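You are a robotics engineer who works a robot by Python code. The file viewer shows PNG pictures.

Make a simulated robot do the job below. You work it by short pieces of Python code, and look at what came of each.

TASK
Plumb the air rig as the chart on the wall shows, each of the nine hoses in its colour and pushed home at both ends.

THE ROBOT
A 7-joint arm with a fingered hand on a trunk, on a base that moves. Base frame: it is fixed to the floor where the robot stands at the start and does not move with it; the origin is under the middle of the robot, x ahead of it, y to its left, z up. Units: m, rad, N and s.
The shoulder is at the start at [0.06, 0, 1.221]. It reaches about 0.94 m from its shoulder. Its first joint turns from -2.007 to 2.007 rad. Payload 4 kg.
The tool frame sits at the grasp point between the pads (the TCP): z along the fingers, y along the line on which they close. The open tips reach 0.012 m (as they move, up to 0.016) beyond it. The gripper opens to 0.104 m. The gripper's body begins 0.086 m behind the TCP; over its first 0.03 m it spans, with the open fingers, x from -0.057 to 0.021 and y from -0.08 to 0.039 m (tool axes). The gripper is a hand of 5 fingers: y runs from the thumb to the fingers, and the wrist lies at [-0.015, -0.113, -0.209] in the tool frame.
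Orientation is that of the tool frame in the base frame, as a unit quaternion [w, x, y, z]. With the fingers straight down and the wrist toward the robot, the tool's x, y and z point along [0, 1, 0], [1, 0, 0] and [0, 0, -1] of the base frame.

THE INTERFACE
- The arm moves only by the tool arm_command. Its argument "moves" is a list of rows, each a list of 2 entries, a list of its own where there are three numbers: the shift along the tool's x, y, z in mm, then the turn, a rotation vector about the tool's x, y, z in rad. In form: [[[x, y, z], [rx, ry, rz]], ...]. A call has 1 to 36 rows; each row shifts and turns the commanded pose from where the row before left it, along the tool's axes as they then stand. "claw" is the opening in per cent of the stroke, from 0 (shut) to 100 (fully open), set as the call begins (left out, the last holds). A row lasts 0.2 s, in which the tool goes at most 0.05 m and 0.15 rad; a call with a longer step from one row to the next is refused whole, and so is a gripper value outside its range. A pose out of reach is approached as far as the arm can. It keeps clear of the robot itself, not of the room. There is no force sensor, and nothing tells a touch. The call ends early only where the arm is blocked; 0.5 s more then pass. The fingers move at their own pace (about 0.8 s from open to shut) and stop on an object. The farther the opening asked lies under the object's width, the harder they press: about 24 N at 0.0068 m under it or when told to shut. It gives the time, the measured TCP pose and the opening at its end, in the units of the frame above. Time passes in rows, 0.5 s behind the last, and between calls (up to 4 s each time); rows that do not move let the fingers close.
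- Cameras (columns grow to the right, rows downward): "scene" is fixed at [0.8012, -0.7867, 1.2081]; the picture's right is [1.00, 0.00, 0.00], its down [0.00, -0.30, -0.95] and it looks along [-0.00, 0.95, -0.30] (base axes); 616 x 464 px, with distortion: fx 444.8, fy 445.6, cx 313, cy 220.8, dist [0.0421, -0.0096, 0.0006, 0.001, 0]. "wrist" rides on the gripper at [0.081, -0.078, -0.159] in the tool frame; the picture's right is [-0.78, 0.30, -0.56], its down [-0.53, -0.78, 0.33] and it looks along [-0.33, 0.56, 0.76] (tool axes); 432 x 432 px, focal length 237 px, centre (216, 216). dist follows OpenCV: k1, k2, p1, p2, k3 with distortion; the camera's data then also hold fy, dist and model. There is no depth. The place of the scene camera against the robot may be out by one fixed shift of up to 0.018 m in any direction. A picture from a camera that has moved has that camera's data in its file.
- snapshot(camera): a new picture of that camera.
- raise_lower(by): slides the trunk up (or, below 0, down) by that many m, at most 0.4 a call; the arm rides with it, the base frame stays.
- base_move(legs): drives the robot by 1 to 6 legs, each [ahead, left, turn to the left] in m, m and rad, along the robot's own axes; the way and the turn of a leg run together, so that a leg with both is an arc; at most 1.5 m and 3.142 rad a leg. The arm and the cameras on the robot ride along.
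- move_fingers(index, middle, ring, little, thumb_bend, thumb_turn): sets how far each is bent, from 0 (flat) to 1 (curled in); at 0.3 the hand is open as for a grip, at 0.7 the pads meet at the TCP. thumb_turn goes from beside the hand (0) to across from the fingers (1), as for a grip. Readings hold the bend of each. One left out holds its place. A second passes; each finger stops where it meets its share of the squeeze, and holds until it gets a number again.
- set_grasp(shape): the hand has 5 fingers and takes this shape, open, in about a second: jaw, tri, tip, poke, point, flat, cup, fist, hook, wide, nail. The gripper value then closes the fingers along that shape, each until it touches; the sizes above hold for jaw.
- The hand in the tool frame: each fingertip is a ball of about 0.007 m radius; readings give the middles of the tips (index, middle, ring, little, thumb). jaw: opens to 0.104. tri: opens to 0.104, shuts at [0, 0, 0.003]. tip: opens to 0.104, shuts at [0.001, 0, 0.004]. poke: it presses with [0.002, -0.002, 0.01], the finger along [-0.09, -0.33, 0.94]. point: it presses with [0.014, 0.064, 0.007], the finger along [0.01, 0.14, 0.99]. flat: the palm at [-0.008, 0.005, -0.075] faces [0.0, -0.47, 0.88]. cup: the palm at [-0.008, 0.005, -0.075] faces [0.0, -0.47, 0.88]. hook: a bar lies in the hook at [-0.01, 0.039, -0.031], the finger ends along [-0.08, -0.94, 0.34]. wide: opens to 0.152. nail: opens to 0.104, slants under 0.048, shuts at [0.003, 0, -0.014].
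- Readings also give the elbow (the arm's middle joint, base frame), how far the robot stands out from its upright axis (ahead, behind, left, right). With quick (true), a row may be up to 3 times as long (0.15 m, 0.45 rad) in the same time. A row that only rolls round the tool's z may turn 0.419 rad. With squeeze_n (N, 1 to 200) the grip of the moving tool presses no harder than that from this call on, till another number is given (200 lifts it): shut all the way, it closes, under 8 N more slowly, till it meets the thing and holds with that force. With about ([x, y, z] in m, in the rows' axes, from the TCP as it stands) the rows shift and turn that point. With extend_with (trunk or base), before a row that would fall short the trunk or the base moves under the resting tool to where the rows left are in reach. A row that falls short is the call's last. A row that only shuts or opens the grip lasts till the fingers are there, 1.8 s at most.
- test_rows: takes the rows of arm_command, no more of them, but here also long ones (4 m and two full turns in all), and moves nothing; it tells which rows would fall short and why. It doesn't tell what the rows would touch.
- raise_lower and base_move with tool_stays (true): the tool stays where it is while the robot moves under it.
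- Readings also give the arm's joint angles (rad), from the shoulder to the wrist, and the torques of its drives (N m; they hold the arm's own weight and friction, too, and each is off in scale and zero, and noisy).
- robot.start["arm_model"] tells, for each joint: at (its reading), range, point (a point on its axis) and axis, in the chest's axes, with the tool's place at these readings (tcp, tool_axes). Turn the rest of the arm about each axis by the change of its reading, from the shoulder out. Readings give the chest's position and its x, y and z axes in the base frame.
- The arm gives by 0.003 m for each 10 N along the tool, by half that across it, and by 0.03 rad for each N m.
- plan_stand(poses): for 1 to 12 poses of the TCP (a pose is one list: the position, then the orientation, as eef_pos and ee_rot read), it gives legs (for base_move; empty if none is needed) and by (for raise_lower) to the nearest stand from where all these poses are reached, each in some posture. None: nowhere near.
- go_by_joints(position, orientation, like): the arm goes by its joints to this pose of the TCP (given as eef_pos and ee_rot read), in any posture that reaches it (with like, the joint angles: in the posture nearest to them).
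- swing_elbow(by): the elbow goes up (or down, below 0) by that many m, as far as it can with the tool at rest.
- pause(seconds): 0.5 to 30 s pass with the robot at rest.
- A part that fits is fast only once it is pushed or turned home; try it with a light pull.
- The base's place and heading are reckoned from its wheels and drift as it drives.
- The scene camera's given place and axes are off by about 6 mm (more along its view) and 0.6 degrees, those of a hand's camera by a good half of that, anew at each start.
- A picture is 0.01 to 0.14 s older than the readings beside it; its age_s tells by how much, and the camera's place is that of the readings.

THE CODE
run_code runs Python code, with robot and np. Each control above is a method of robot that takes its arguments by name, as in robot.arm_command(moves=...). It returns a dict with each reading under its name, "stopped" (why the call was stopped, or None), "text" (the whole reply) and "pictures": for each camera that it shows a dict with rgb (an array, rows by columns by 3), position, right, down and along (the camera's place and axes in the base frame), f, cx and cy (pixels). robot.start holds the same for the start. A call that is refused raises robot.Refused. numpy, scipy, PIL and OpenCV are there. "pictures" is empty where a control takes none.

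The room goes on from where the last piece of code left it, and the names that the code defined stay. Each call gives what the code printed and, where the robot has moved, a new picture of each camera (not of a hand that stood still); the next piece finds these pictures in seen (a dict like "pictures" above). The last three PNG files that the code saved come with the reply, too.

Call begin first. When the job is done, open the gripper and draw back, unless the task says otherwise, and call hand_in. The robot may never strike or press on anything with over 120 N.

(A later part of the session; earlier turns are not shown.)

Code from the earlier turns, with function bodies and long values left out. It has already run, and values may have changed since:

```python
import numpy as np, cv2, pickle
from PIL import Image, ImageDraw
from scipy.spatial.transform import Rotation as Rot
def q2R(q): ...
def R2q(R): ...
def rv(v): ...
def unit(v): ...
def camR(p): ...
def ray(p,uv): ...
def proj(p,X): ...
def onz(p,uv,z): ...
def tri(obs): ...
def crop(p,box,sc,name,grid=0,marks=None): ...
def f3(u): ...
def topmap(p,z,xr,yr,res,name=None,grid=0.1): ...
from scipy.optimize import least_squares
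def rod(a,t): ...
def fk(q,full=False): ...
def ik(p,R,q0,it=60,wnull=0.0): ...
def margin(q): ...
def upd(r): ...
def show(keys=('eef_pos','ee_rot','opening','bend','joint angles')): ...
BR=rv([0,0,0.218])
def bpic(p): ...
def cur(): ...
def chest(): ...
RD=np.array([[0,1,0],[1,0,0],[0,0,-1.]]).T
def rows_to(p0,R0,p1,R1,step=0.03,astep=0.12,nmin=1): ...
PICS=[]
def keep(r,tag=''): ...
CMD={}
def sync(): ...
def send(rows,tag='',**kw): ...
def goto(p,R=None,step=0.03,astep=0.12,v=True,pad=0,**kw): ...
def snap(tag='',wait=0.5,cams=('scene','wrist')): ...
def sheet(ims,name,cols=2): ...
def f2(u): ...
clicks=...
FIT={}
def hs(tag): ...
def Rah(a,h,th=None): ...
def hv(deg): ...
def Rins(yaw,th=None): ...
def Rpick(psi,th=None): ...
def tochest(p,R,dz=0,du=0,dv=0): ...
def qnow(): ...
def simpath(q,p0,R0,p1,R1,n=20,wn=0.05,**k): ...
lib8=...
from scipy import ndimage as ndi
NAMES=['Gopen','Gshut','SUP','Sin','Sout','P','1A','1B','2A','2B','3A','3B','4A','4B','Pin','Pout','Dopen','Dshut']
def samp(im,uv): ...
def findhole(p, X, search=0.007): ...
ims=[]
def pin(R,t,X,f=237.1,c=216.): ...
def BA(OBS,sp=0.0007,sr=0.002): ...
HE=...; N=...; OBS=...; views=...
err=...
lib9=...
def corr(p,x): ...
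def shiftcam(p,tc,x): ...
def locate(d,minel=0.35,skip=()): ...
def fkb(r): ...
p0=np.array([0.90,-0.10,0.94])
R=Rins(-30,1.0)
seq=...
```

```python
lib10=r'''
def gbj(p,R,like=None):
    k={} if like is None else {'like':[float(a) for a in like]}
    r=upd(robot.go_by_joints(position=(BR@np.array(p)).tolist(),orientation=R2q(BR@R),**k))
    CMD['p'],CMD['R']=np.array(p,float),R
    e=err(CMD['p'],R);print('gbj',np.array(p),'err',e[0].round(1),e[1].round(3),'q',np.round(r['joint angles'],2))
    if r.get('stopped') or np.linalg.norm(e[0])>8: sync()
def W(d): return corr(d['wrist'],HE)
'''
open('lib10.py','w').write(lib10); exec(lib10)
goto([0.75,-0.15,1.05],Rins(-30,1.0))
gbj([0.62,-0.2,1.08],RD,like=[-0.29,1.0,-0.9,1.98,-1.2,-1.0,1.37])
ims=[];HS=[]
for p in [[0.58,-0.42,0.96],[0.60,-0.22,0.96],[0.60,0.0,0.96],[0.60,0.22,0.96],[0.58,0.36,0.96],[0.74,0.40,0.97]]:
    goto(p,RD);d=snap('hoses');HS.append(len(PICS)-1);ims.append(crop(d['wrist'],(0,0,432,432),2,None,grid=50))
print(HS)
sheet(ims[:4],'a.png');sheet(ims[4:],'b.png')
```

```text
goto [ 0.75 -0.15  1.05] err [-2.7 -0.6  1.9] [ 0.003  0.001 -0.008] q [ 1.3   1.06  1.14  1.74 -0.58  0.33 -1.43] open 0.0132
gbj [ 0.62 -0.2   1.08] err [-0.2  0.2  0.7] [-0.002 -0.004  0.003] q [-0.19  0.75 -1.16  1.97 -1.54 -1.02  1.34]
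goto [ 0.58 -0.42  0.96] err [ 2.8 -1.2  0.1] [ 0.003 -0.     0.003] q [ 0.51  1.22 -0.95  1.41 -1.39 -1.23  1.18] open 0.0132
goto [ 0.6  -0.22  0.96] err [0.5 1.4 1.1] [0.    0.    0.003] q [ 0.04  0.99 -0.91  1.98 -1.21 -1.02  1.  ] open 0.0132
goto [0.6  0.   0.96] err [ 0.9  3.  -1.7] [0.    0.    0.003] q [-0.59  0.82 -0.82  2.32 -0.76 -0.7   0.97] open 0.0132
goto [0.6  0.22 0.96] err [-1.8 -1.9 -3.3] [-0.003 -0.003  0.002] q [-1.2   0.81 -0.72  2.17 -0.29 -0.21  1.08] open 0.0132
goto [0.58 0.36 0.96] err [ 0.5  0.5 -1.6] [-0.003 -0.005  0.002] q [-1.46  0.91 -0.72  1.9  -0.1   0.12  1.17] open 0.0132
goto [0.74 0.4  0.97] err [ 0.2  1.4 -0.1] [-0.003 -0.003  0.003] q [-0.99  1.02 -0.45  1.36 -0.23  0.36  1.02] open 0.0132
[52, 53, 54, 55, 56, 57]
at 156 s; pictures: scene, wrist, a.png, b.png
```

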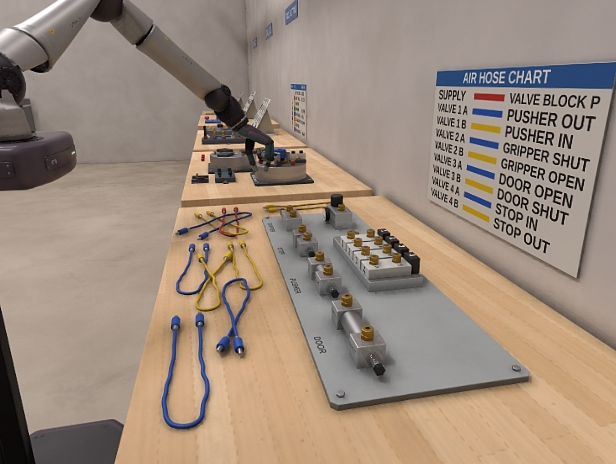

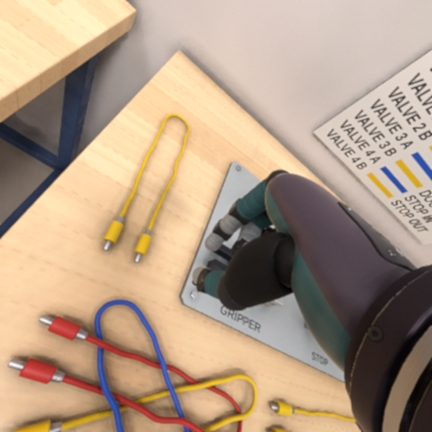

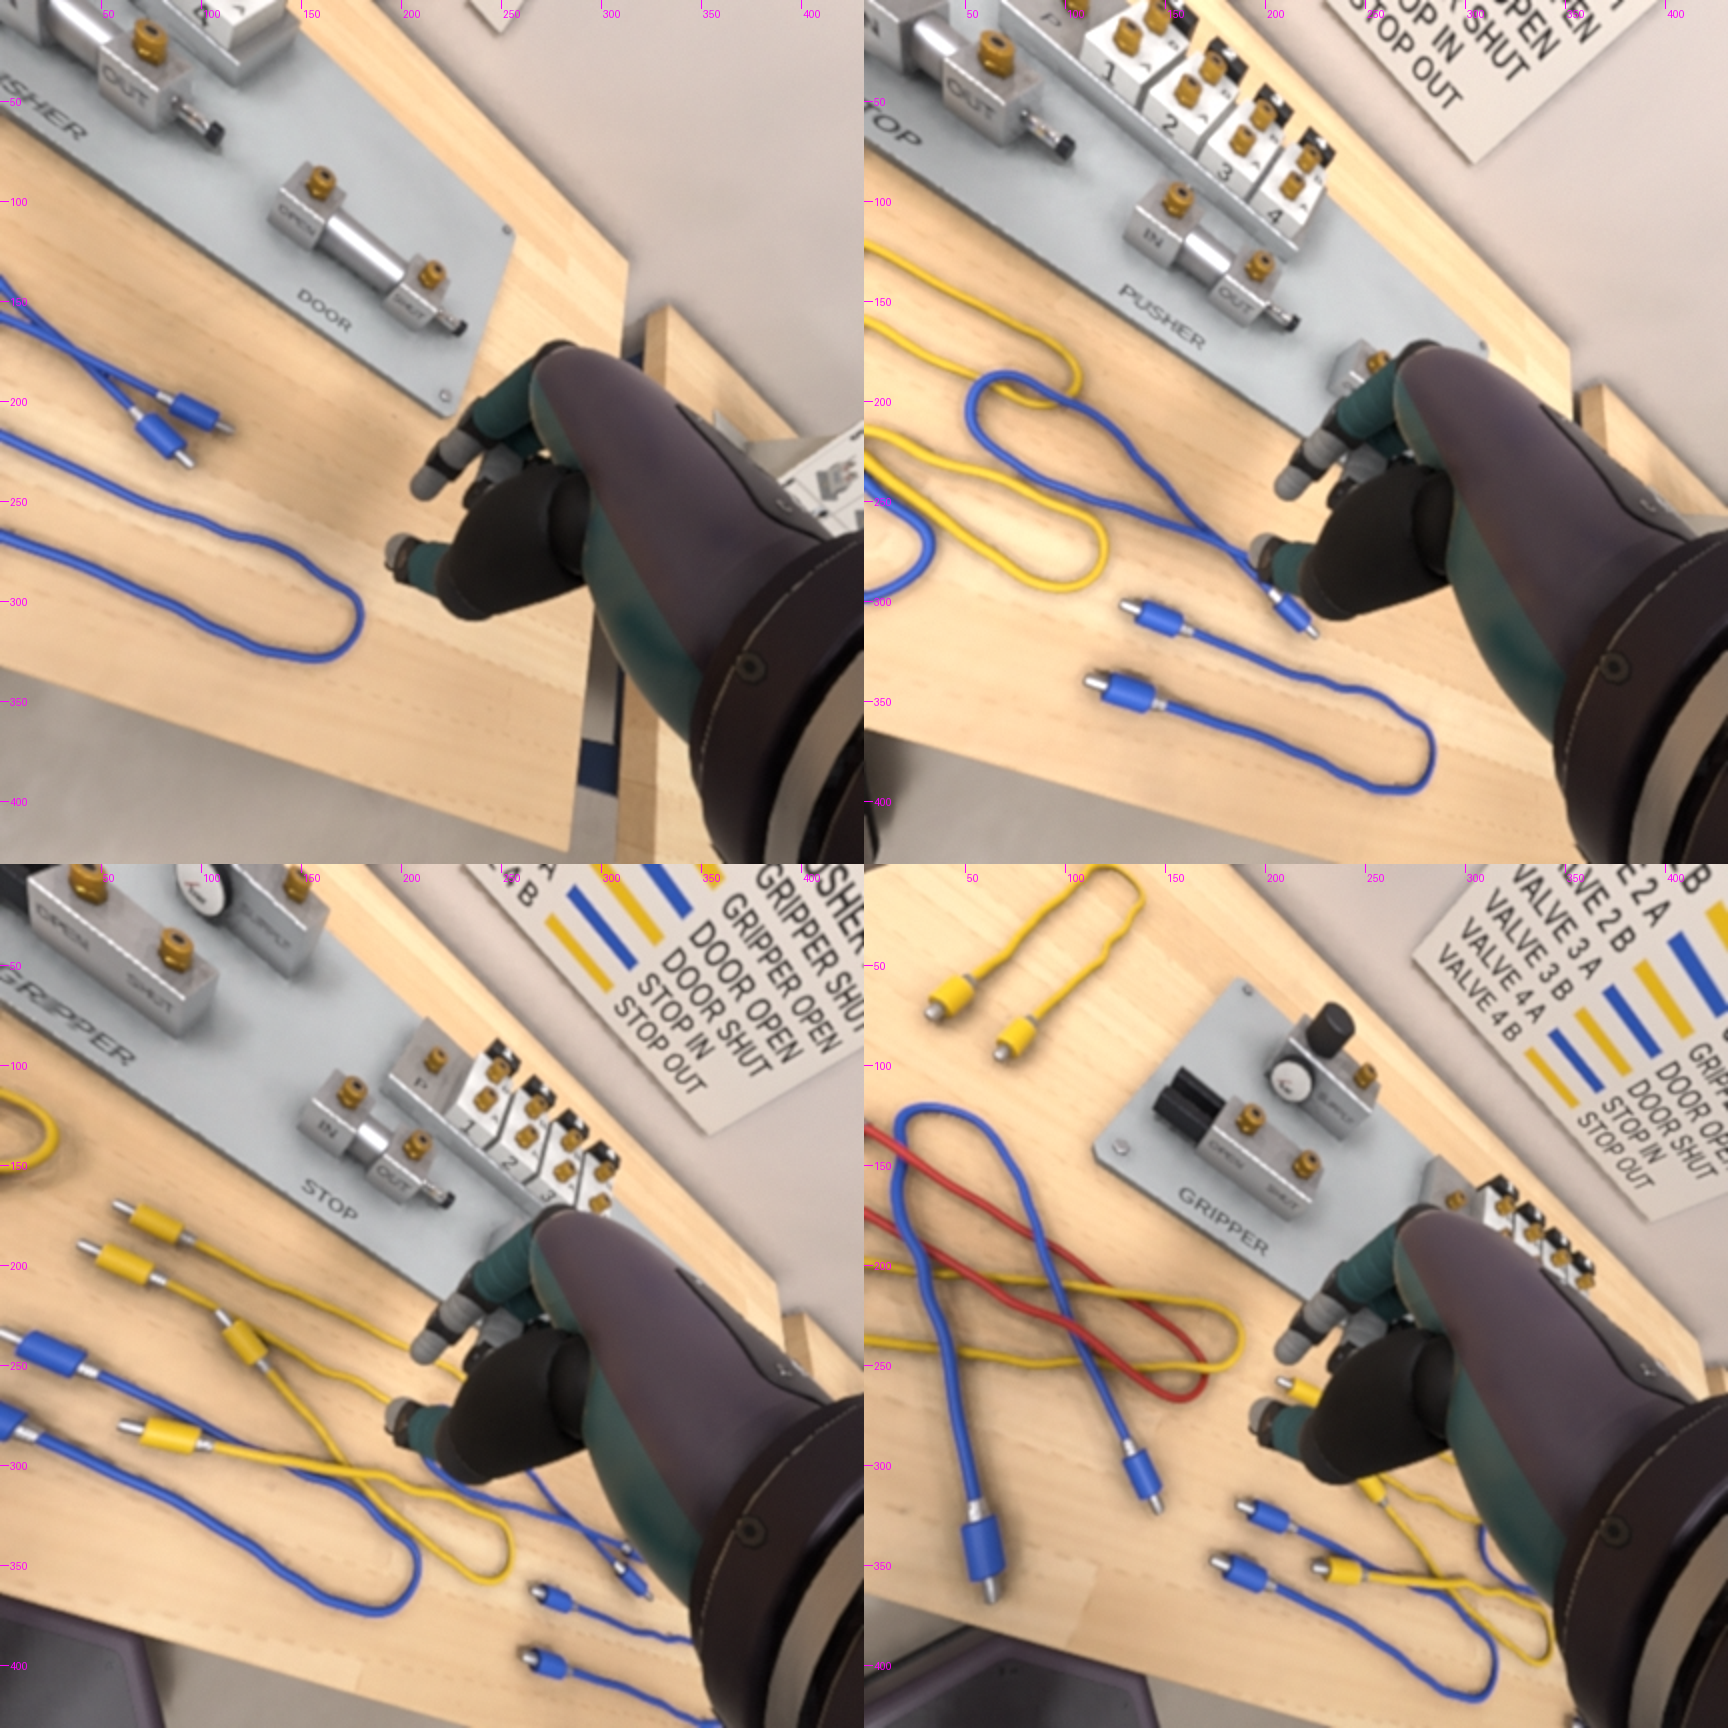

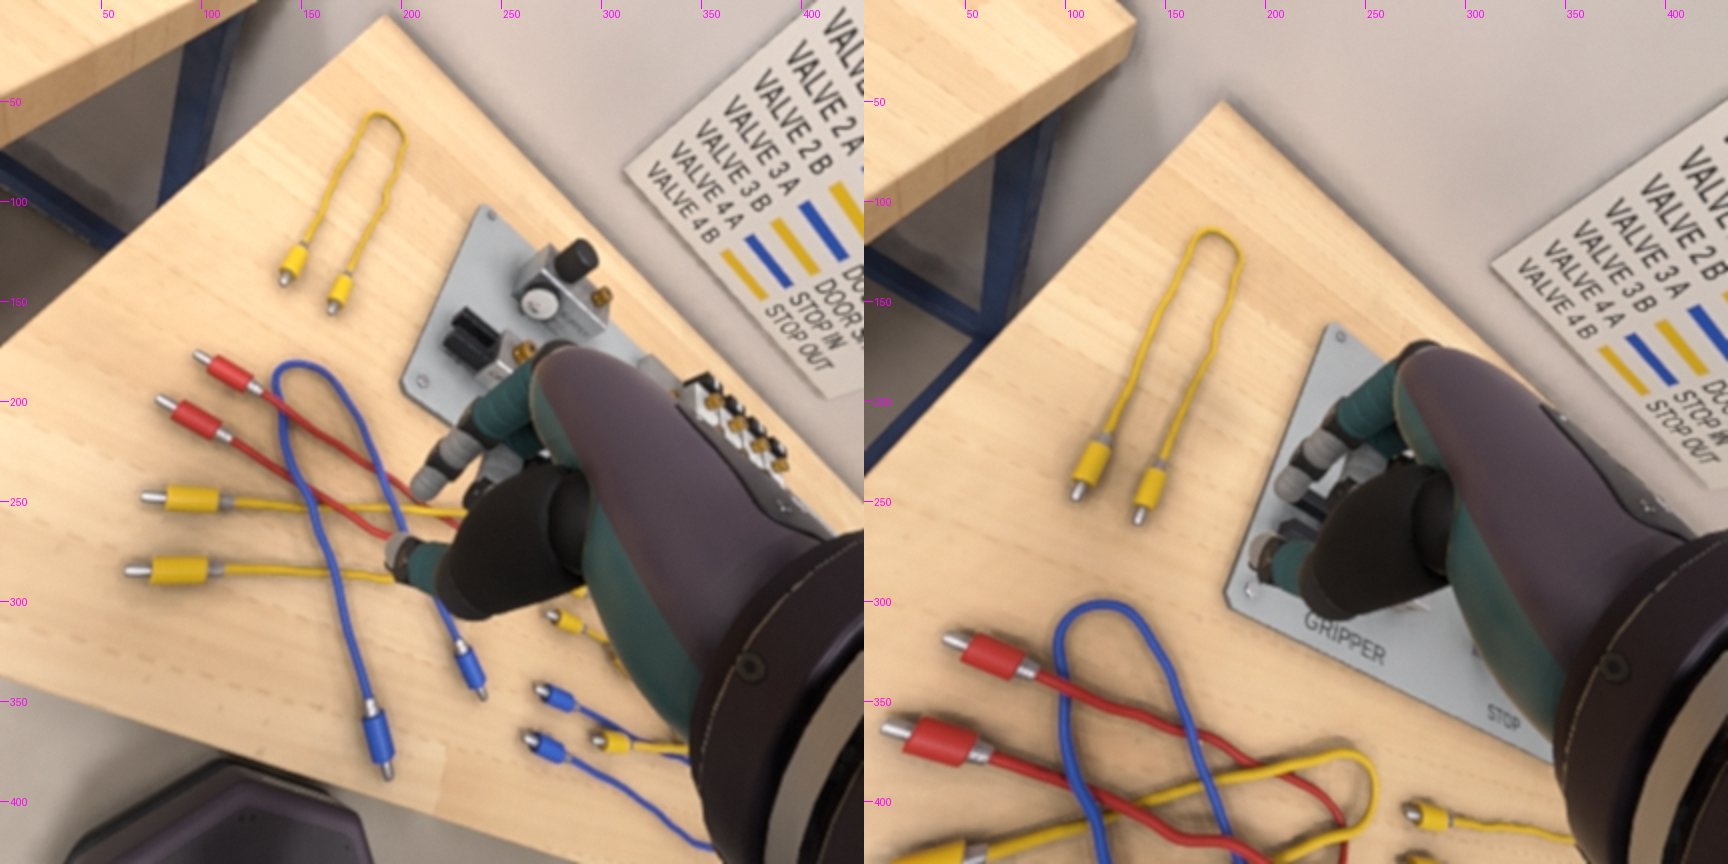

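```python
lib11=r'''
DIM=dict(rs=0.008,hs=0.012,rt=0.0035,lt=0.013,rf=0.0042,lf=0.009)
def colmask(I,col):
    I=np.asarray(I,float)+1;R,G,B=I[...,0],I[...,1],I[...,2]
    if col=='b': return np.clip(((B-R)/(B+R)-0.08)/0.2,0,1)
    if col=='r': return np.clip(((R-G)/(R+G)-0.25)/0.15,0,1)
    if col=='y': return np.clip(((G-B)/(G+B)-0.27)/0.2,0,1)*np.clip((G/R-0.68)/0.06,0,1)
def contour(o,c,a,D):
    # silhouette points of a plug (centre c, axis a to the tip) seen from o: point, outward direction, part
    w=o-c;ca=np.dot(w,a);e1=w-ca*a;dist=np.linalg.norm(e1);e1/=dist;e2=np.cross(a,e1)
    P=[];N=[];K=[]
    def side(r,ss,k):
        f=r/dist;g=np.sqrt(1-f*f)
        for sg in(1,-1):
            n=f*e1+sg*g*e2
            for s_ in ss: P.append(c+a*s_+r*n);N.append(n);K.append(k)
    side(D['rs'],np.linspace(-1,1,9)*(D['hs']-0.0025),0)
    side(D['rt'],D['hs']+D['lt']*np.array([.3,.42,.54,.66,.78]),2)
    side(D['rf'],-D['hs']-D['lf']*np.array([.4,.7]),4)
    for sg in(1,-1):
        facing=sg*ca>D['hs']
        for t in np.radians([-55,-40,-20,0,20,40,55]):
            if facing and abs(t)<0.6: continue
            n=(-1 if facing else 1)*np.cos(t)*e1+np.sin(t)*e2
            P.append(c+a*sg*D['hs']+D['rs']*n);N.append(sg*a*1.0+0.7*n*abs(ca)/np.linalg.norm(w));K.append(1)
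    facing=ca>D['hs']+D['lt']
    for t in(-.5,0,.5):
        n=(-1 if facing else 1)*np.cos(t)*e1+np.sin(t)*e2
        P.append(c+a*(D['hs']+D['lt'])+0.7*D['rt']*n);N.append(a+0.7*n*abs(ca)/np.linalg.norm(w));K.append(3)
    return np.array(P),np.array(N),np.array(K)
def seg_dist(U,A,B):
    t=np.clip(((U-A)@(B-A))/max(np.dot(B-A,B-A),1e-9),0,1);return np.linalg.norm(U-A-t[:,None]*(B-A),axis=1)
def measure(p,c,a,col,D,rng,occ=()):
    P,N,K=contour(p['position'],c,a,D);U=proj(p,P);n=proj(p,P+1e-4*N)-U
    ax=unit(proj(p,c+1e-3*a)-proj(p,c));pe=np.array([-ax[1],ax[0]])
    sd=np.isin(K,(0,2,4));n[sd]=np.sign(n[sd]@pe)[:,None]*pe
    n/=np.linalg.norm(n,axis=1,keepdims=True)
    ts=np.arange(-rng-2,rng+2.01,0.25);S=samp(p['rgb'],U[:,None]+ts[None,:,None]*n[:,None])
    G=np.linalg.norm(S[:,4:]-S[:,:-4],axis=2);tg=ts[2:-2]
    M=colmask(S,col);off=np.zeros(len(P));wt=np.zeros(len(P))
    H,Wd=p['rgb'].shape[:2]
    for i in range(len(P)):
        if not(3<U[i,0]<Wd-4 and 3<U[i,1]<H-4): continue
        g=G[i].copy()
        if K[i]<2:
            ins=np.interp(tg-1.6,ts,M[i]);out=np.interp(tg+1.6,ts,M[i]);sc=g*np.clip(ins-out,0,1)
        else:
            sat=(S[i].max(1)-S[i].min(1))/(S[i].max(1)+1)
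            sc=g*np.clip((0.35-np.interp(tg-1.0,ts,sat))/0.15,0,1)
        sc=sc*np.exp(-0.5*(tg/(0.7*rng))**2)*(np.abs(tg)<=rng)
        j=sc.argmax()
        if sc[j]<8: continue
        lo=max(j-3,1);hi=min(j+4,len(g)-1);j=lo+g[lo:hi].argmax()
        den=g[j-1]-2*g[j]+g[j+1]
        if den>=0 or g[j]<g[j-1] or g[j]<g[j+1]: continue
        off[i]=tg[j]+0.25*0.5*(g[j-1]-g[j+1])/den;wt[i]=min(1,g[j]/40)*[1,0.8,0.5,0.4,0.3][K[i]]
    for A,B,r_ in occ:
        dep=np.dot((A+B)/2-p['position'],p['along']);ua,ub=proj(p,A),proj(p,B)
        wt[seg_dist(U,ua,ub)<r_*p['f']/dep+1.5]=0
    return U+off[:,None]*n,n,wt,K,np.dot(c-p['position'],a)
def perp(a):
    e=np.cross(a,[0,0,1.]) if abs(a[2])<0.9 else np.cross(a,[0,1.,0]);e=unit(e);return e,np.cross(a,e)
def fitplug(ps,c,a,col,prior=None,free=(),rngs=(5,3,2,1.5,1.5),occs=None,sig=0.3):
    c=np.array(c,float);a=unit(a);D=dict(DIM);occs=occs or [()]*len(ps)
    for rng in rngs:
        ms=[measure(p,c,a,col,D,rng,oc) for p,oc in zip(ps,occs)];e1,e2=perp(a)
        def un(x):
            D2=dict(D)
            for k,f in enumerate(free): D2[f]=D[f]+x[5+k]*1e-3
            return c+x[:3]*1e-3,unit(a+0.05*(x[3]*e1+x[4]*e2)),D2
        def res(x):
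            c2,a2,D2=un(x);o=[]
            for p,(U,n,wt,K,_) in zip(ps,ms):
                P,_,K2=contour(p['position'],c2,a2,D2)
                if len(K2)!=len(K) or (K2!=K).any(): P=contour(p['position'],c,a,D2)[0]+c2-c
                e=((proj(p,P)-U)*n).sum(1)/sig;k=max(1.5,rng/2)
                o.append(wt*np.sign(e)*k*np.sqrt(np.log1p((e/k)**2)))
            if prior: o.append(prior(c2,a2))
            o.append(x*0.02);return np.concatenate(o)
        s_=least_squares(res,np.zeros(5+len(free)),diff_step=None,max_nfev=30);c,a,D=un(s_.x)
    nn=[int((m[2]>0).sum()) for m in ms]
    return dict(c=c,a=a,D=D,ms=ms,n=nn,cost=2*s_.cost/max(sum(nn),1),cov=np.linalg.inv(s_.jac.T@s_.jac),tip=c+a*(D['hs']+D['lt']))
def drawfit(p,F,k=0,half=30,sc=8,extra=()):
    u=proj(p,F['c']);mk=[(x,y,(255,0,255)) for x,y in proj(p,contour(p['position'],F['c'],F['a'],F['D'])[0])]
    x0,y0=int(u[0]-half),int(u[1]-half);I=crop(p,(x0,y0,x0+2*half,y0+2*half),sc,None);Dr=ImageDraw.Draw(I)
    def dot(x,y,col):
        X=(x-x0+.5)*sc;Y=(y-y0+.5)*sc;Dr.ellipse([X-1.5,Y-1.5,X+1.5,Y+1.5],fill=col)
    for x,y,col in mk: dot(x,y,col)
    if k is not None:
        for (x,y),w_ in zip(F['ms'][k][0],F['ms'][k][2]):
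            if w_>0: dot(x,y,(0,255,0))
    for X in extra: dot(*proj(p,X),(0,255,255))
    return I
'''
open('lib11.py','w').write(lib11); exec(lib11)
def g2(u,k): return f2((u[0]-864*(k%2),u[1]-864*(k//2)))
Wp=[W(PICS[i]) for i in HS]
tests=[('b',[(1,(1126,694),(1088,680)),(2,(545,1664),(522,1654))]),
('b',[(0,(160,437),(192,465)),(1,(1293,612),(1318,637))]),
('r',[(4,(196,417),(157,397)),(5,(940,742),(882,727))]),
('y',[(4,(293,263),(283,285)),(5,(1091,463),(1075,500)),(3,(949,997),(930,1017))]),
('b',[(3,(982,1547),(992,1603)),(4,(379,738),(390,778))])]
ims=[]
for col,ob in tests:
    c,_=tri([(Wp[k],g2(u,k%4)) for k,u,t in ob]);t,_=tri([(Wp[k],g2(t,k%4)) for k,u,t in ob])
    ps=[Wp[k] for k,u,t in ob];a=t-c;a[2]=0
    F=fitplug(ps,c,a,col,free=('rs','hs','rt','lt','rf'))
    print(col,F['c'],F['a'],{k:round(v*1000,1) for k,v in F['D'].items()},F['n'],round(F['cost'],2))
    ims+=[drawfit(p,F,k,half=28,sc=7) for k,p in enumerate(ps)]
sheet(ims,'a.png',4)
```

```text
b [ 0.5263 -0.2324  0.8289] [-0.0591  0.9935  0.0975] {'rs': np.float64(7.1), 'hs': np.float64(12.2), 'rt': np.float64(1.6), 'lt': np.float64(12.1), 'rf': np.float64(5.3), 'lf': 9.0} [44, 43] 0.33
b [ 0.6041 -0.3156  0.832 ] [-0.345  -0.9066  0.2432] {'rs': np.float64(7.0), 'hs': np.float64(12.1), 'rt': np.float64(1.4), 'lt': np.float64(12.2), 'rf': np.float64(2.0), 'lf': 9.0} [45, 46] 0.29
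r [0.6228 0.4568 0.8293] [-0.018   0.9977  0.0657] {'rs': np.float64(7.1), 'hs': np.float64(12.3), 'rt': np.float64(1.2), 'lt': np.float64(12.5), 'rf': np.float64(2.8), 'lf': 9.0} [45, 44] 0.47
y [0.7722 0.4684 0.8324] [-0.9922 -0.1187  0.0369] {'rs': np.float64(6.6), 'hs': np.float64(11.0), 'rt': np.float64(2.1), 'lt': np.float64(13.5), 'rf': np.float64(3.6), 'lf': 9.0} [36, 43, 33] 0.68
b [0.5063 0.2755 0.8369] [-0.7363 -0.6763 -0.0215] {'rs': np.float64(6.9), 'hs': np.float64(11.2), 'rt': np.float64(1.1), 'lt': np.float64(13.2), 'rf': np.float64(1.8), 'lf': 9.0} [40, 45] 0.22
at 156 s; pictures: a.png
```

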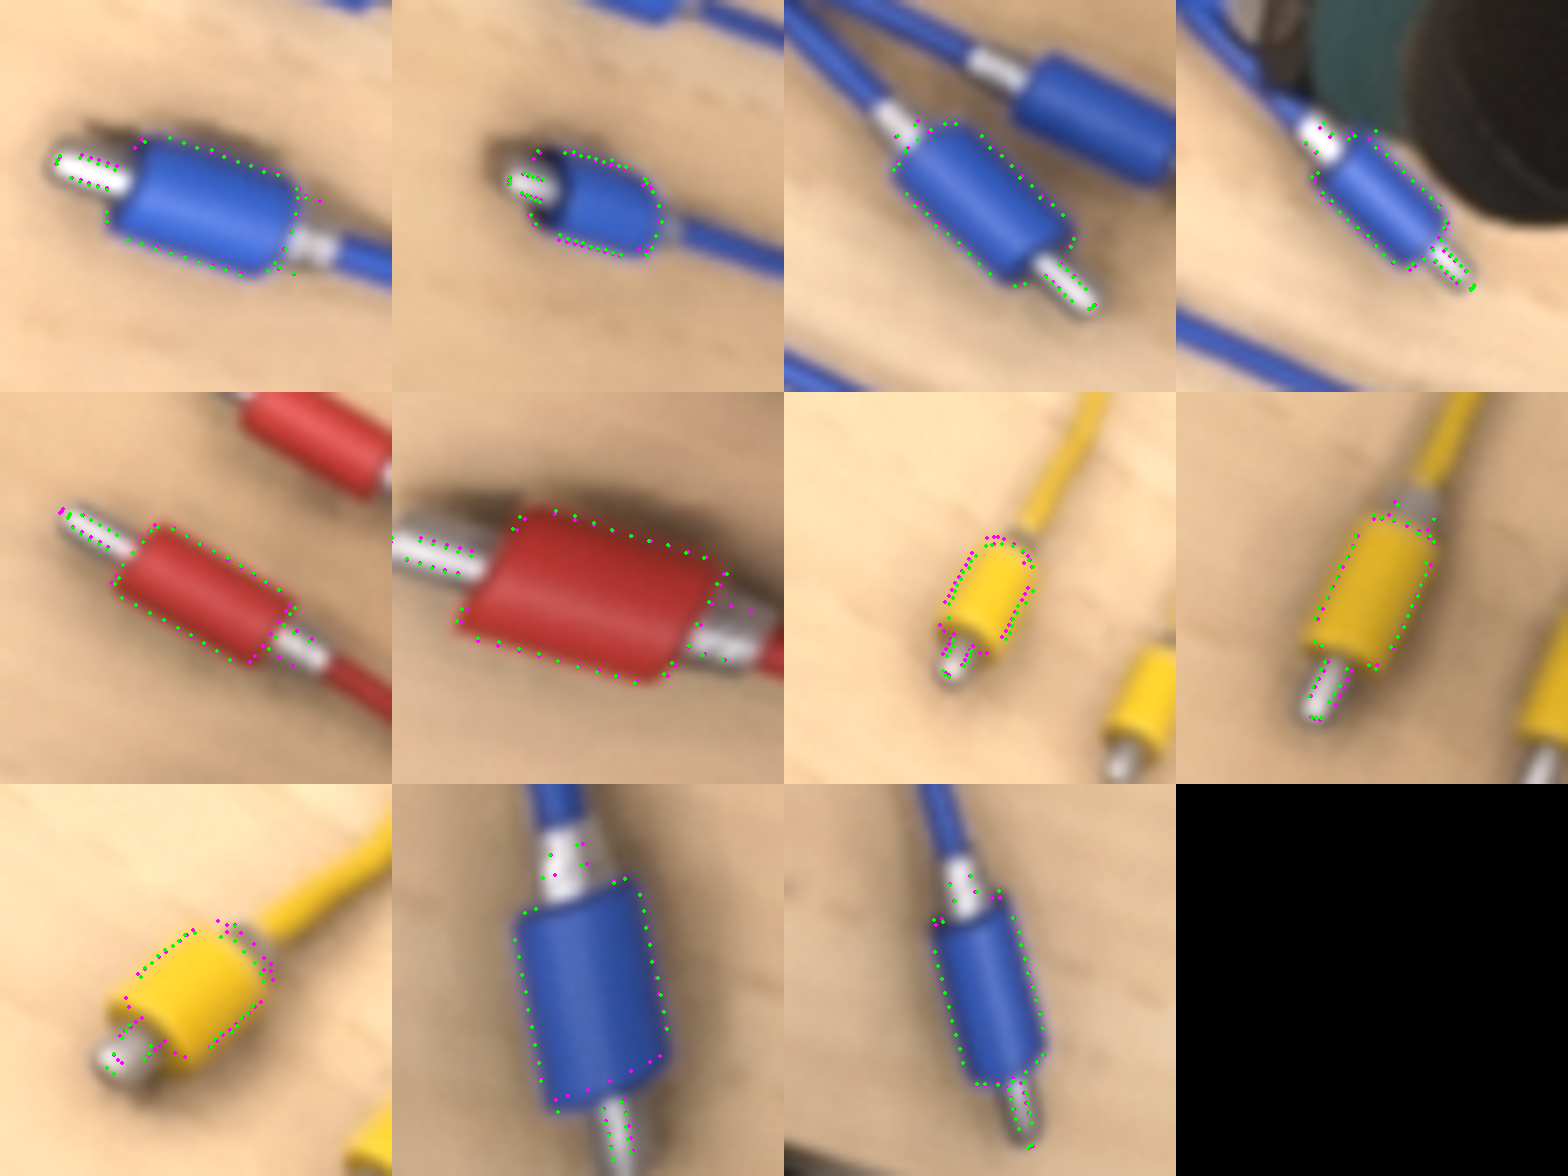

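```python
DIM.update(rs=0.0072,hs=0.0122,rt=0.003,lt=0.013)
def patch(p,c,z,h=0.03,res=0.0007):
    g=np.arange(-h,h,res);A,B=np.meshgrid(g,g,indexing='ij')
    uv=proj(p,np.stack([A.ravel()+c[0],B.ravel()+c[1],A.ravel()*0+z],1)).reshape(A.shape+(2,))
    I=samp(p['rgb'],uv)[...,2];return ndi.gaussian_filter(I,2)-ndi.gaussian_filter(I,8)
for (a,b,c) in [(Wp[3],Wp[4],(0.52,0.21)),(Wp[3],Wp[4],(0.74,0.41)),(Wp[4],Wp[5],(0.75,0.42)),(Wp[0],W(PICS[3]),(0.68,-0.36)),(Wp[0],W(PICS[4]),(0.68,-0.42)),(Wp[1],W(PICS[2]),(0.75,-0.13)),(Wp[2],W(PICS[1]),(0.75,0.06))]:
    zs=np.arange(0.80,0.84,0.0005);sc=[np.corrcoef(patch(a,c,z).ravel(),patch(b,c,z).ravel())[0,1] for z in zs]
    print(c,zs[np.argmax(sc)],np.max(sc).round(2))
# scene camera
SS=[snap('sc',wait=0,cams=('scene',))['scene'] for i in range(8)]
Sref=dict(SS[0]);Sref['rgb']=np.mean([p['rgb'].astype(float) for p in SS],0).round().astype(np.uint8)
print('noise',np.std([p['rgb'].astype(float) for p in SS],0)[200:400,200:500].mean())
cl={'Dshut':(1102,985),'Dopen':(1041,888),'Pout':(985,802),'Pin':(958,761),'Sout':(922,702),'Sin':(906,679),'SUP':(1024,616),'4A':(1122,769),'4B':(1190,765),'1A':(1052,696),'1B':(1112,692),'Gopen':(869,619)}
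X=np.array([FIT[n] for n in cl]);U=np.array([f3(u) for u in cl.values()])
SE=least_squares(lambda x:np.r_[(proj(corr(Sref,x),X)-U).ravel(),x[:3]/0.02,x[3:]/0.02],np.zeros(6),x_scale=0.01).x
print(SE,np.abs(proj(corr(Sref,SE),X)-U).mean())
p=corr(Sref,SE)
crop(p,(270,190,420,350),10,'a.png',marks=[tuple(proj(p,FIT[n])) for n in NAMES])
```

```text
(0.52, 0.21) 0.8259999999999972 0.76
(0.74, 0.41) 0.8344999999999962 0.8
(0.75, 0.42) 0.8284999999999969 0.8
(0.68, -0.36) 0.8269999999999971 0.24
(0.68, -0.42) 0.8214999999999977 0.79
(0.75, -0.13) 0.8284999999999969 0.91
(0.75, 0.06) 0.8314999999999966 0.91
noise 0.6908524067622118
[ 0.0008 -0.0054  0.0025  0.0049 -0.0154 -0.0075] 0.21258061514573967
at 156 s; pictures: a.png
```

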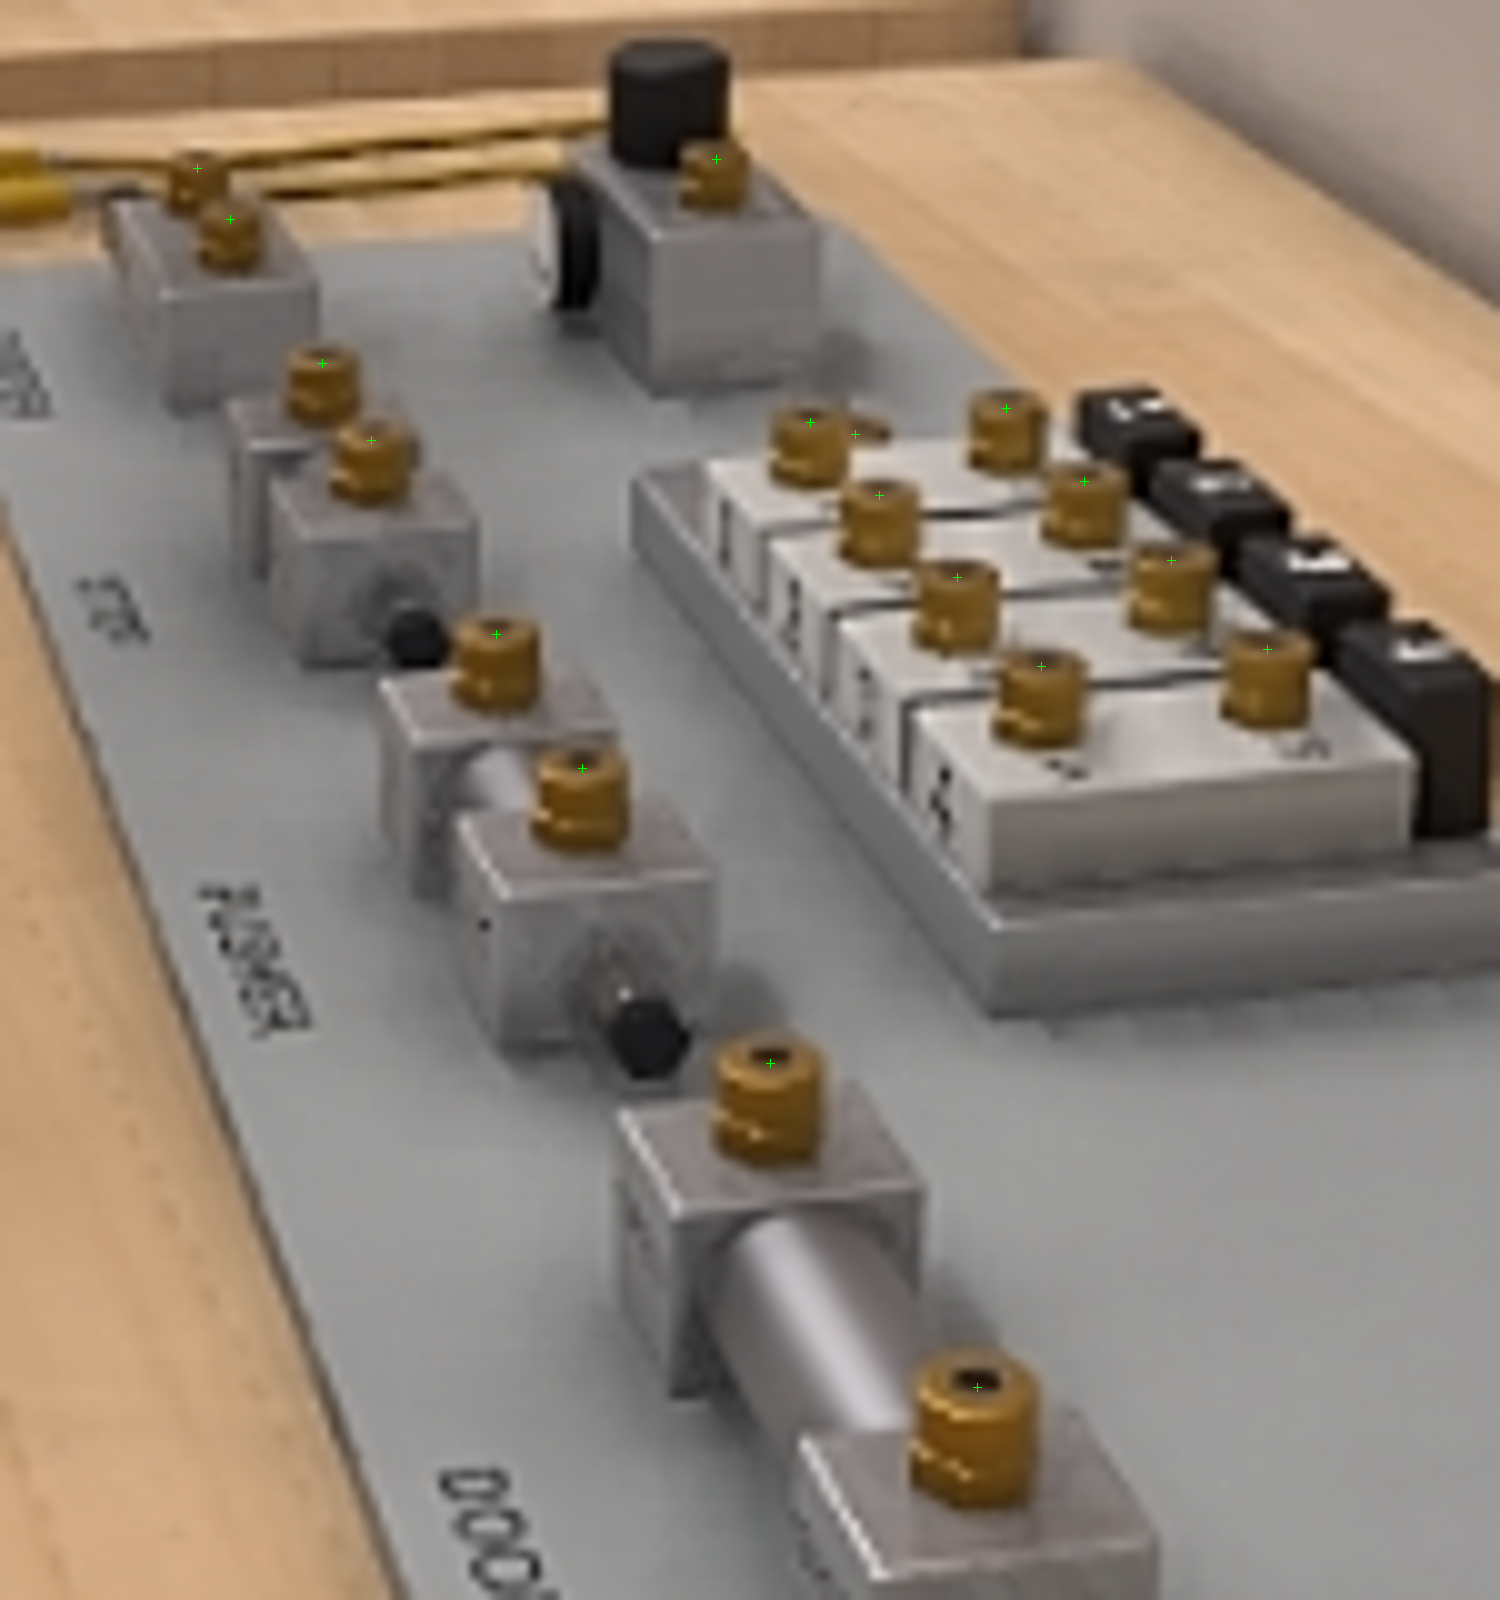

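```python
for it in range(2):
    p=corr(Sref,SE);o=[]
    for n in NAMES:
        if n=='P': continue
        h=findhole(p,FIT[n],0.008)
        if h and h[1]>0.55: o.append((n,h[0],h[1]))
    X=np.array([FIT[a[0]] for a in o]);U=np.array([a[1] for a in o])
    SE=least_squares(lambda x:np.r_[(proj(corr(Sref,x),X)-U).ravel()/0.15,x[:3]/0.01,x[3:]/0.012],SE,x_scale=0.01,loss='soft_l1').x
    print(SE,len(o),(proj(corr(Sref,SE),X)-U).round(2).T)
def SC(d): return corr(d['scene'],SE)
Sc=corr(Sref,SE)
# table corners
cs=[(0.478,0.545),(1.18,0.545),(0.48,-0.655),(1.18,-0.655)]
ims=[]
for pp,c in [(Wp[4],cs[1]),(Wp[5],cs[1]),(Sc,cs[1]),(Sc,cs[0]),(Wp[0],cs[2]),(W(PICS[8]),cs[2]),(Wp[0],cs[3]),(W(PICS[8]),cs[3])]:
    u=proj(pp,[c[0],c[1],0.822]);ims.append(crop(pp,(u[0]-25,u[1]-25,u[0]+25,u[1]+25),8,None,grid=10,marks=[tuple(u)]))
sheet(ims,'a.png',4)
```

```text
[ 0.0001 -0.0071  0.0038  0.0068 -0.0141 -0.0032] 10 [[ 0.1  -0.09  0.16  0.09 -0.14 -0.16 -0.02 -0.02 -0.04  0.11]
 [ 0.08 -0.03 -0.17  0.07  0.16 -0.02  0.05 -0.18 -0.1   0.08]]
[-0.0016 -0.0074  0.0047  0.007  -0.0157 -0.0044] 12 [[-0.07  0.15 -0.04  0.17  0.    0.06 -0.19 -0.23  0.02  0.03 -0.05  0.08]
 [ 0.28 -0.02 -0.09 -0.28  0.24 -0.02  0.09 -0.06  0.02 -0.19 -0.05  0.16]]
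at 156 s; pictures: a.png
```

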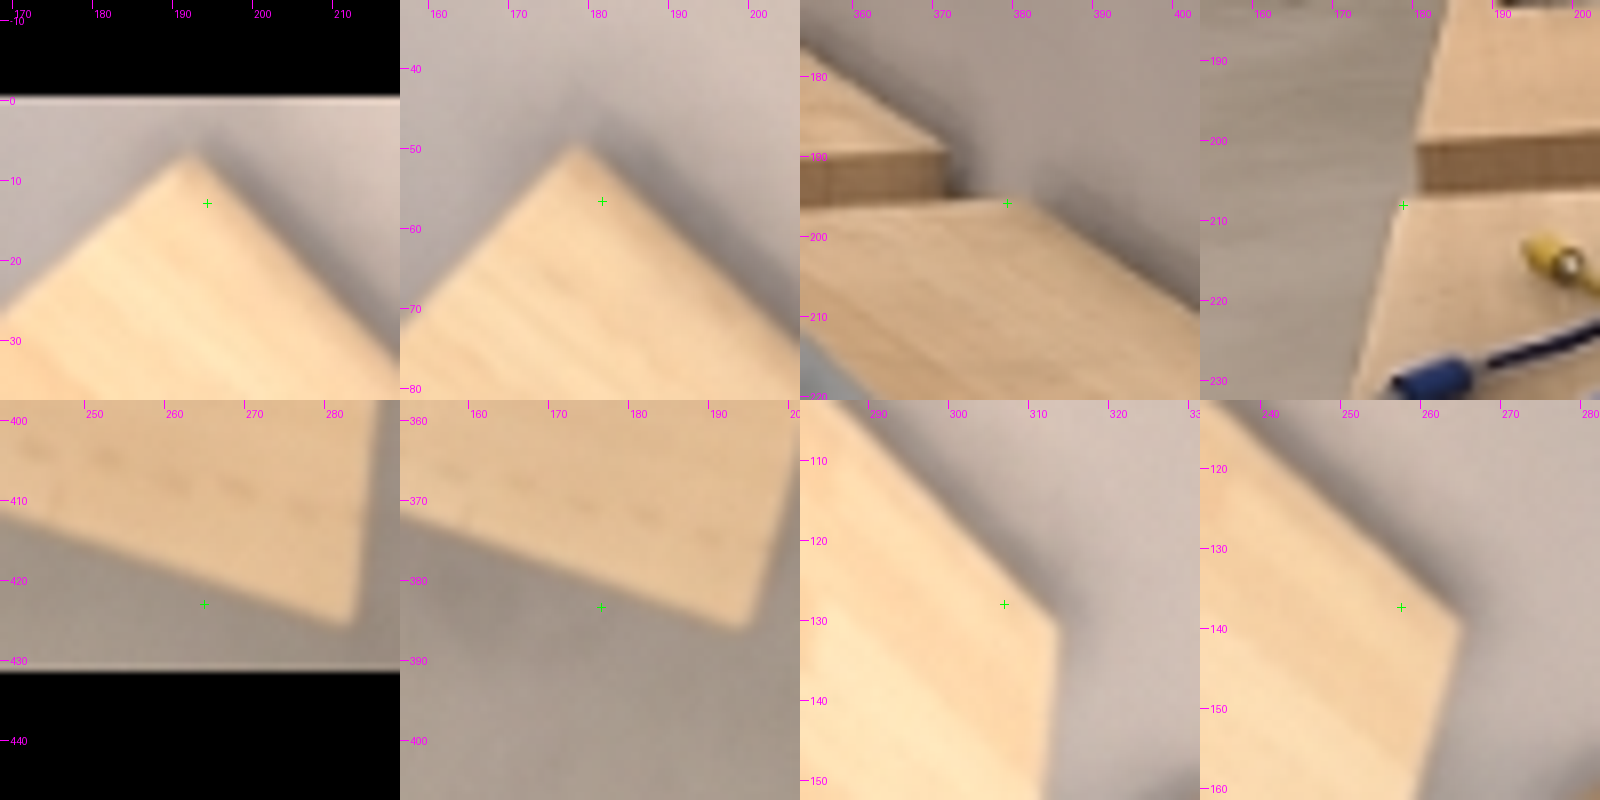

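```python
print(tri([(Wp[4],(192.3,5.8)),(Wp[5],(178.6,49.2)),(Sc,(381,195.2))]))
print(tri([(Wp[0],(283.7,426)),(W(PICS[8]),(195.2,386.4))]))
print(tri([(Wp[0],(314,130.3)),(W(PICS[8]),(265.6,139.3))]))
ZT=0.823
topmap(Sc,ZT+0.004,(0.45,1.2),(-0.7,0.6),0.0008,'a.png')
```

```text
(array([1.1919, 0.5586, 0.8226]), [2.1, 0.5, 1.9])
(array([ 0.4841, -0.6926,  0.8214]), [0.5, 0.5])
(array([ 1.2067, -0.6874,  0.82  ]), [0.3, 0.3])
at 156 s; pictures: a.png
```

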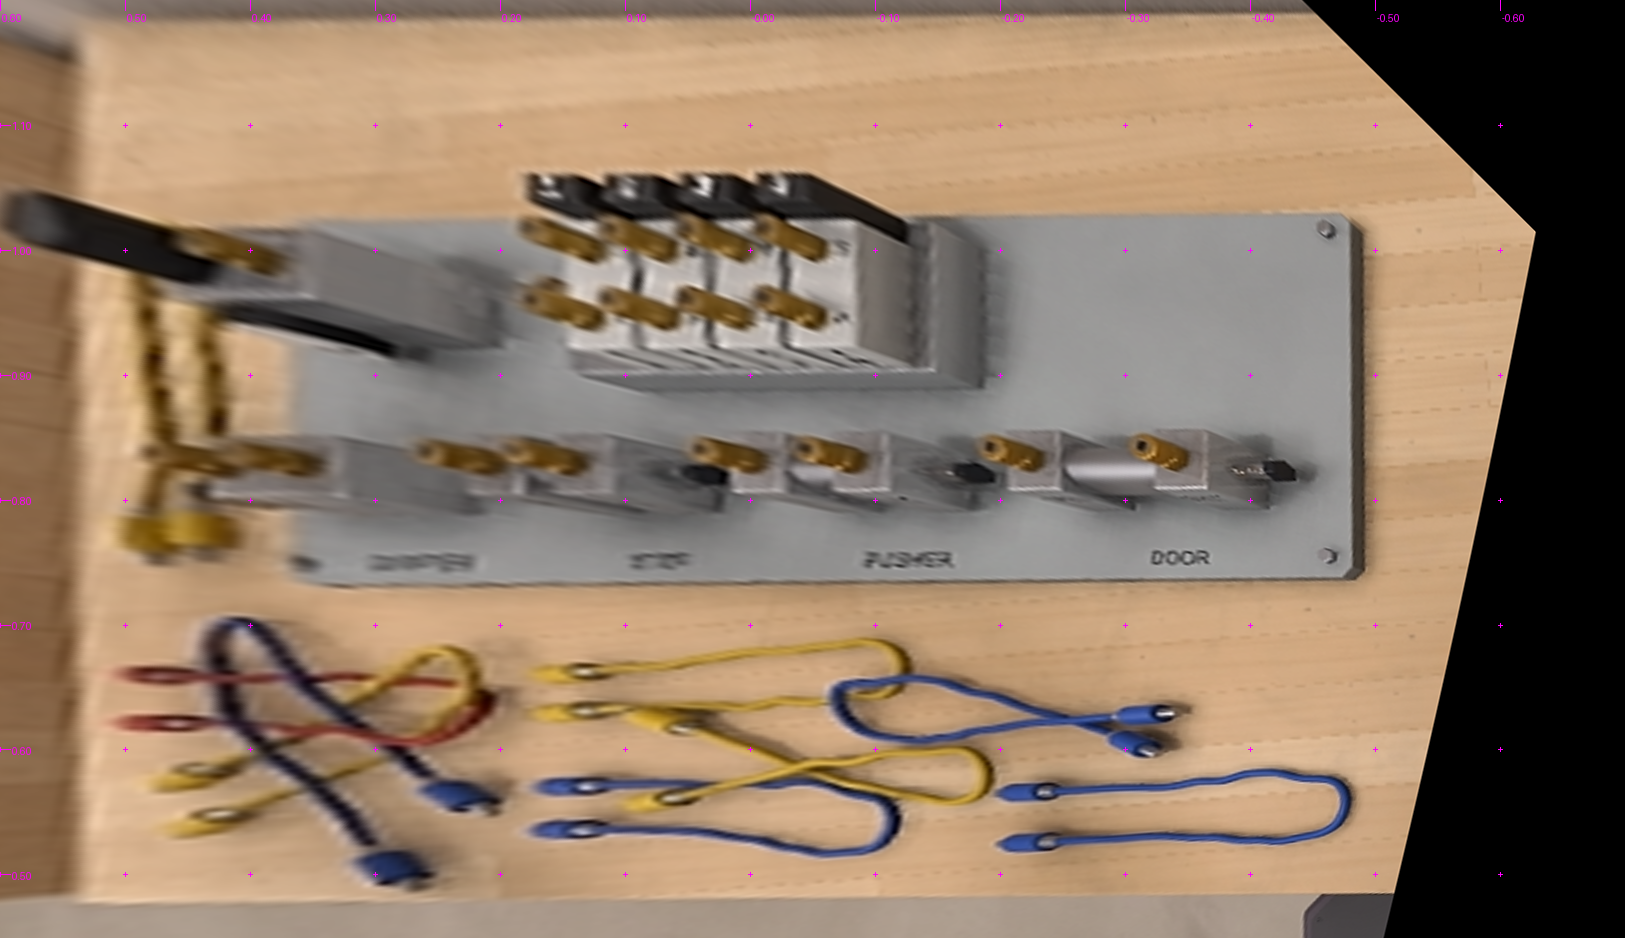

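```python
lib12=r'''
ZT=0.822
PIN=np.array([0.0006,-0.0003,0.0036])   # pinch centre in the tool frame
def tcp_for(pinch,R): return np.array(pinch)-R@PIN
def fingers(d):
    P,R=d['tool'];t=np.array(d['r']['fingertips']);return P+R@t[0],P+R@t[4]
def occl(d):
    P,R=d['tool'];i,t=fingers(d)
    return [(i,i+R@np.array([0.003,0.012,-0.018]),0.0075),(t,t+R@np.array([0.002,-0.012,-0.02]),0.009),(t+R@np.array([0.002,-0.012,-0.02]),t+R@np.array([0.006,-0.022,-0.045]),0.01)]
def flatprior(z):
    return lambda c,a: np.array([(c[2]-z)/0.0007,a[2]/0.05])
def azim(a): return np.degrees(np.arctan2(a[1],a[0]))
def seeplug(d,c,psi,col,z=None,rngs=(8,5,3,2,1.5,1.5)):
    z=ZT+0.0074 if z is None else z
    F=fitplug([W(d)],[c[0],c[1],z],hv(psi),col,prior=flatprior(z),rngs=rngs,occs=[occl(d)[1:]])
    print('plug',F['c'],'psi %.1f'%azim(F['a']),'az %.2f'%F['a'][2],F['n'],'cost %.2f'%F['cost']);return F
'''
open('lib12.py','w').write(lib12); exec(lib12)
lib11=lib11.replace("*[1,0.8,0.5,0.4,0.3][K[i]]","*[1,0.8,0,0,0][K[i]]").replace("DIM=dict(rs=0.008,hs=0.012,rt=0.0035,lt=0.013,rf=0.0042,lf=0.009)","DIM=dict(rs=0.0072,hs=0.0122,rt=0.003,lt=0.013,rf=0.0036,lf=0.01)")
open('lib11.py','w').write(lib11); exec(lib11)
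c=np.array([0.5263,-0.2324,ZT+0.0074]);psi=93
goto([0.6,0.0,1.0],RD,claw=26)
R=Rpick(psi);goto(tcp_for(c+[0,0,0.10],R),R)
goto(tcp_for(c+[0,0,0.035],R),R,step=0.015)
d=snap('hover');F=seeplug(d,c,psi,'b');show()
sheet([drawfit(W(d),F,half=45,sc=8,extra=fingers(d)),crop(d['scene'],(80,230,260,410),4,None)],'a.png')
```

```text
goto [0.6 0.  1. ] err [ 4.  -0.6  1.9] [-0.002 -0.001  0.003] q [-0.3   0.5  -0.52  2.32 -0.8  -0.41  0.77] open 0.0226
goto [ 0.5267 -0.2348  0.9321] err [1.2 0.2 1.5] [ 0.003  0.003 -0.002] q [ 0.68  1.08 -0.54  1.7  -1.73 -1.35  1.24] open 0.0226
goto [ 0.5267 -0.2348  0.8671] err [2.2 0.8 0.7] [ 0.002  0.002 -0.002] q [ 0.71  1.24 -0.48  1.61 -1.66 -1.31  1.17] open 0.0226
plug [ 0.5264 -0.2342  0.8294] psi 92.8 az 0.02 [12] cost 0.06
{'eef_pos': [0.5668, -0.114, 0.8677], 'ee_rot': [-0.227, 0.581, 0.762, 0.172], 'opening': 0.0226, 'bend': [0.59, 0.93, 0.95, 0.96, 0.61, 1.0], 'joint angles': [0.714, 1.237, -0.483, 1.616, -1.658, -1.304, 1.168]}
at 165 s; pictures: scene, wrist, a.png
```

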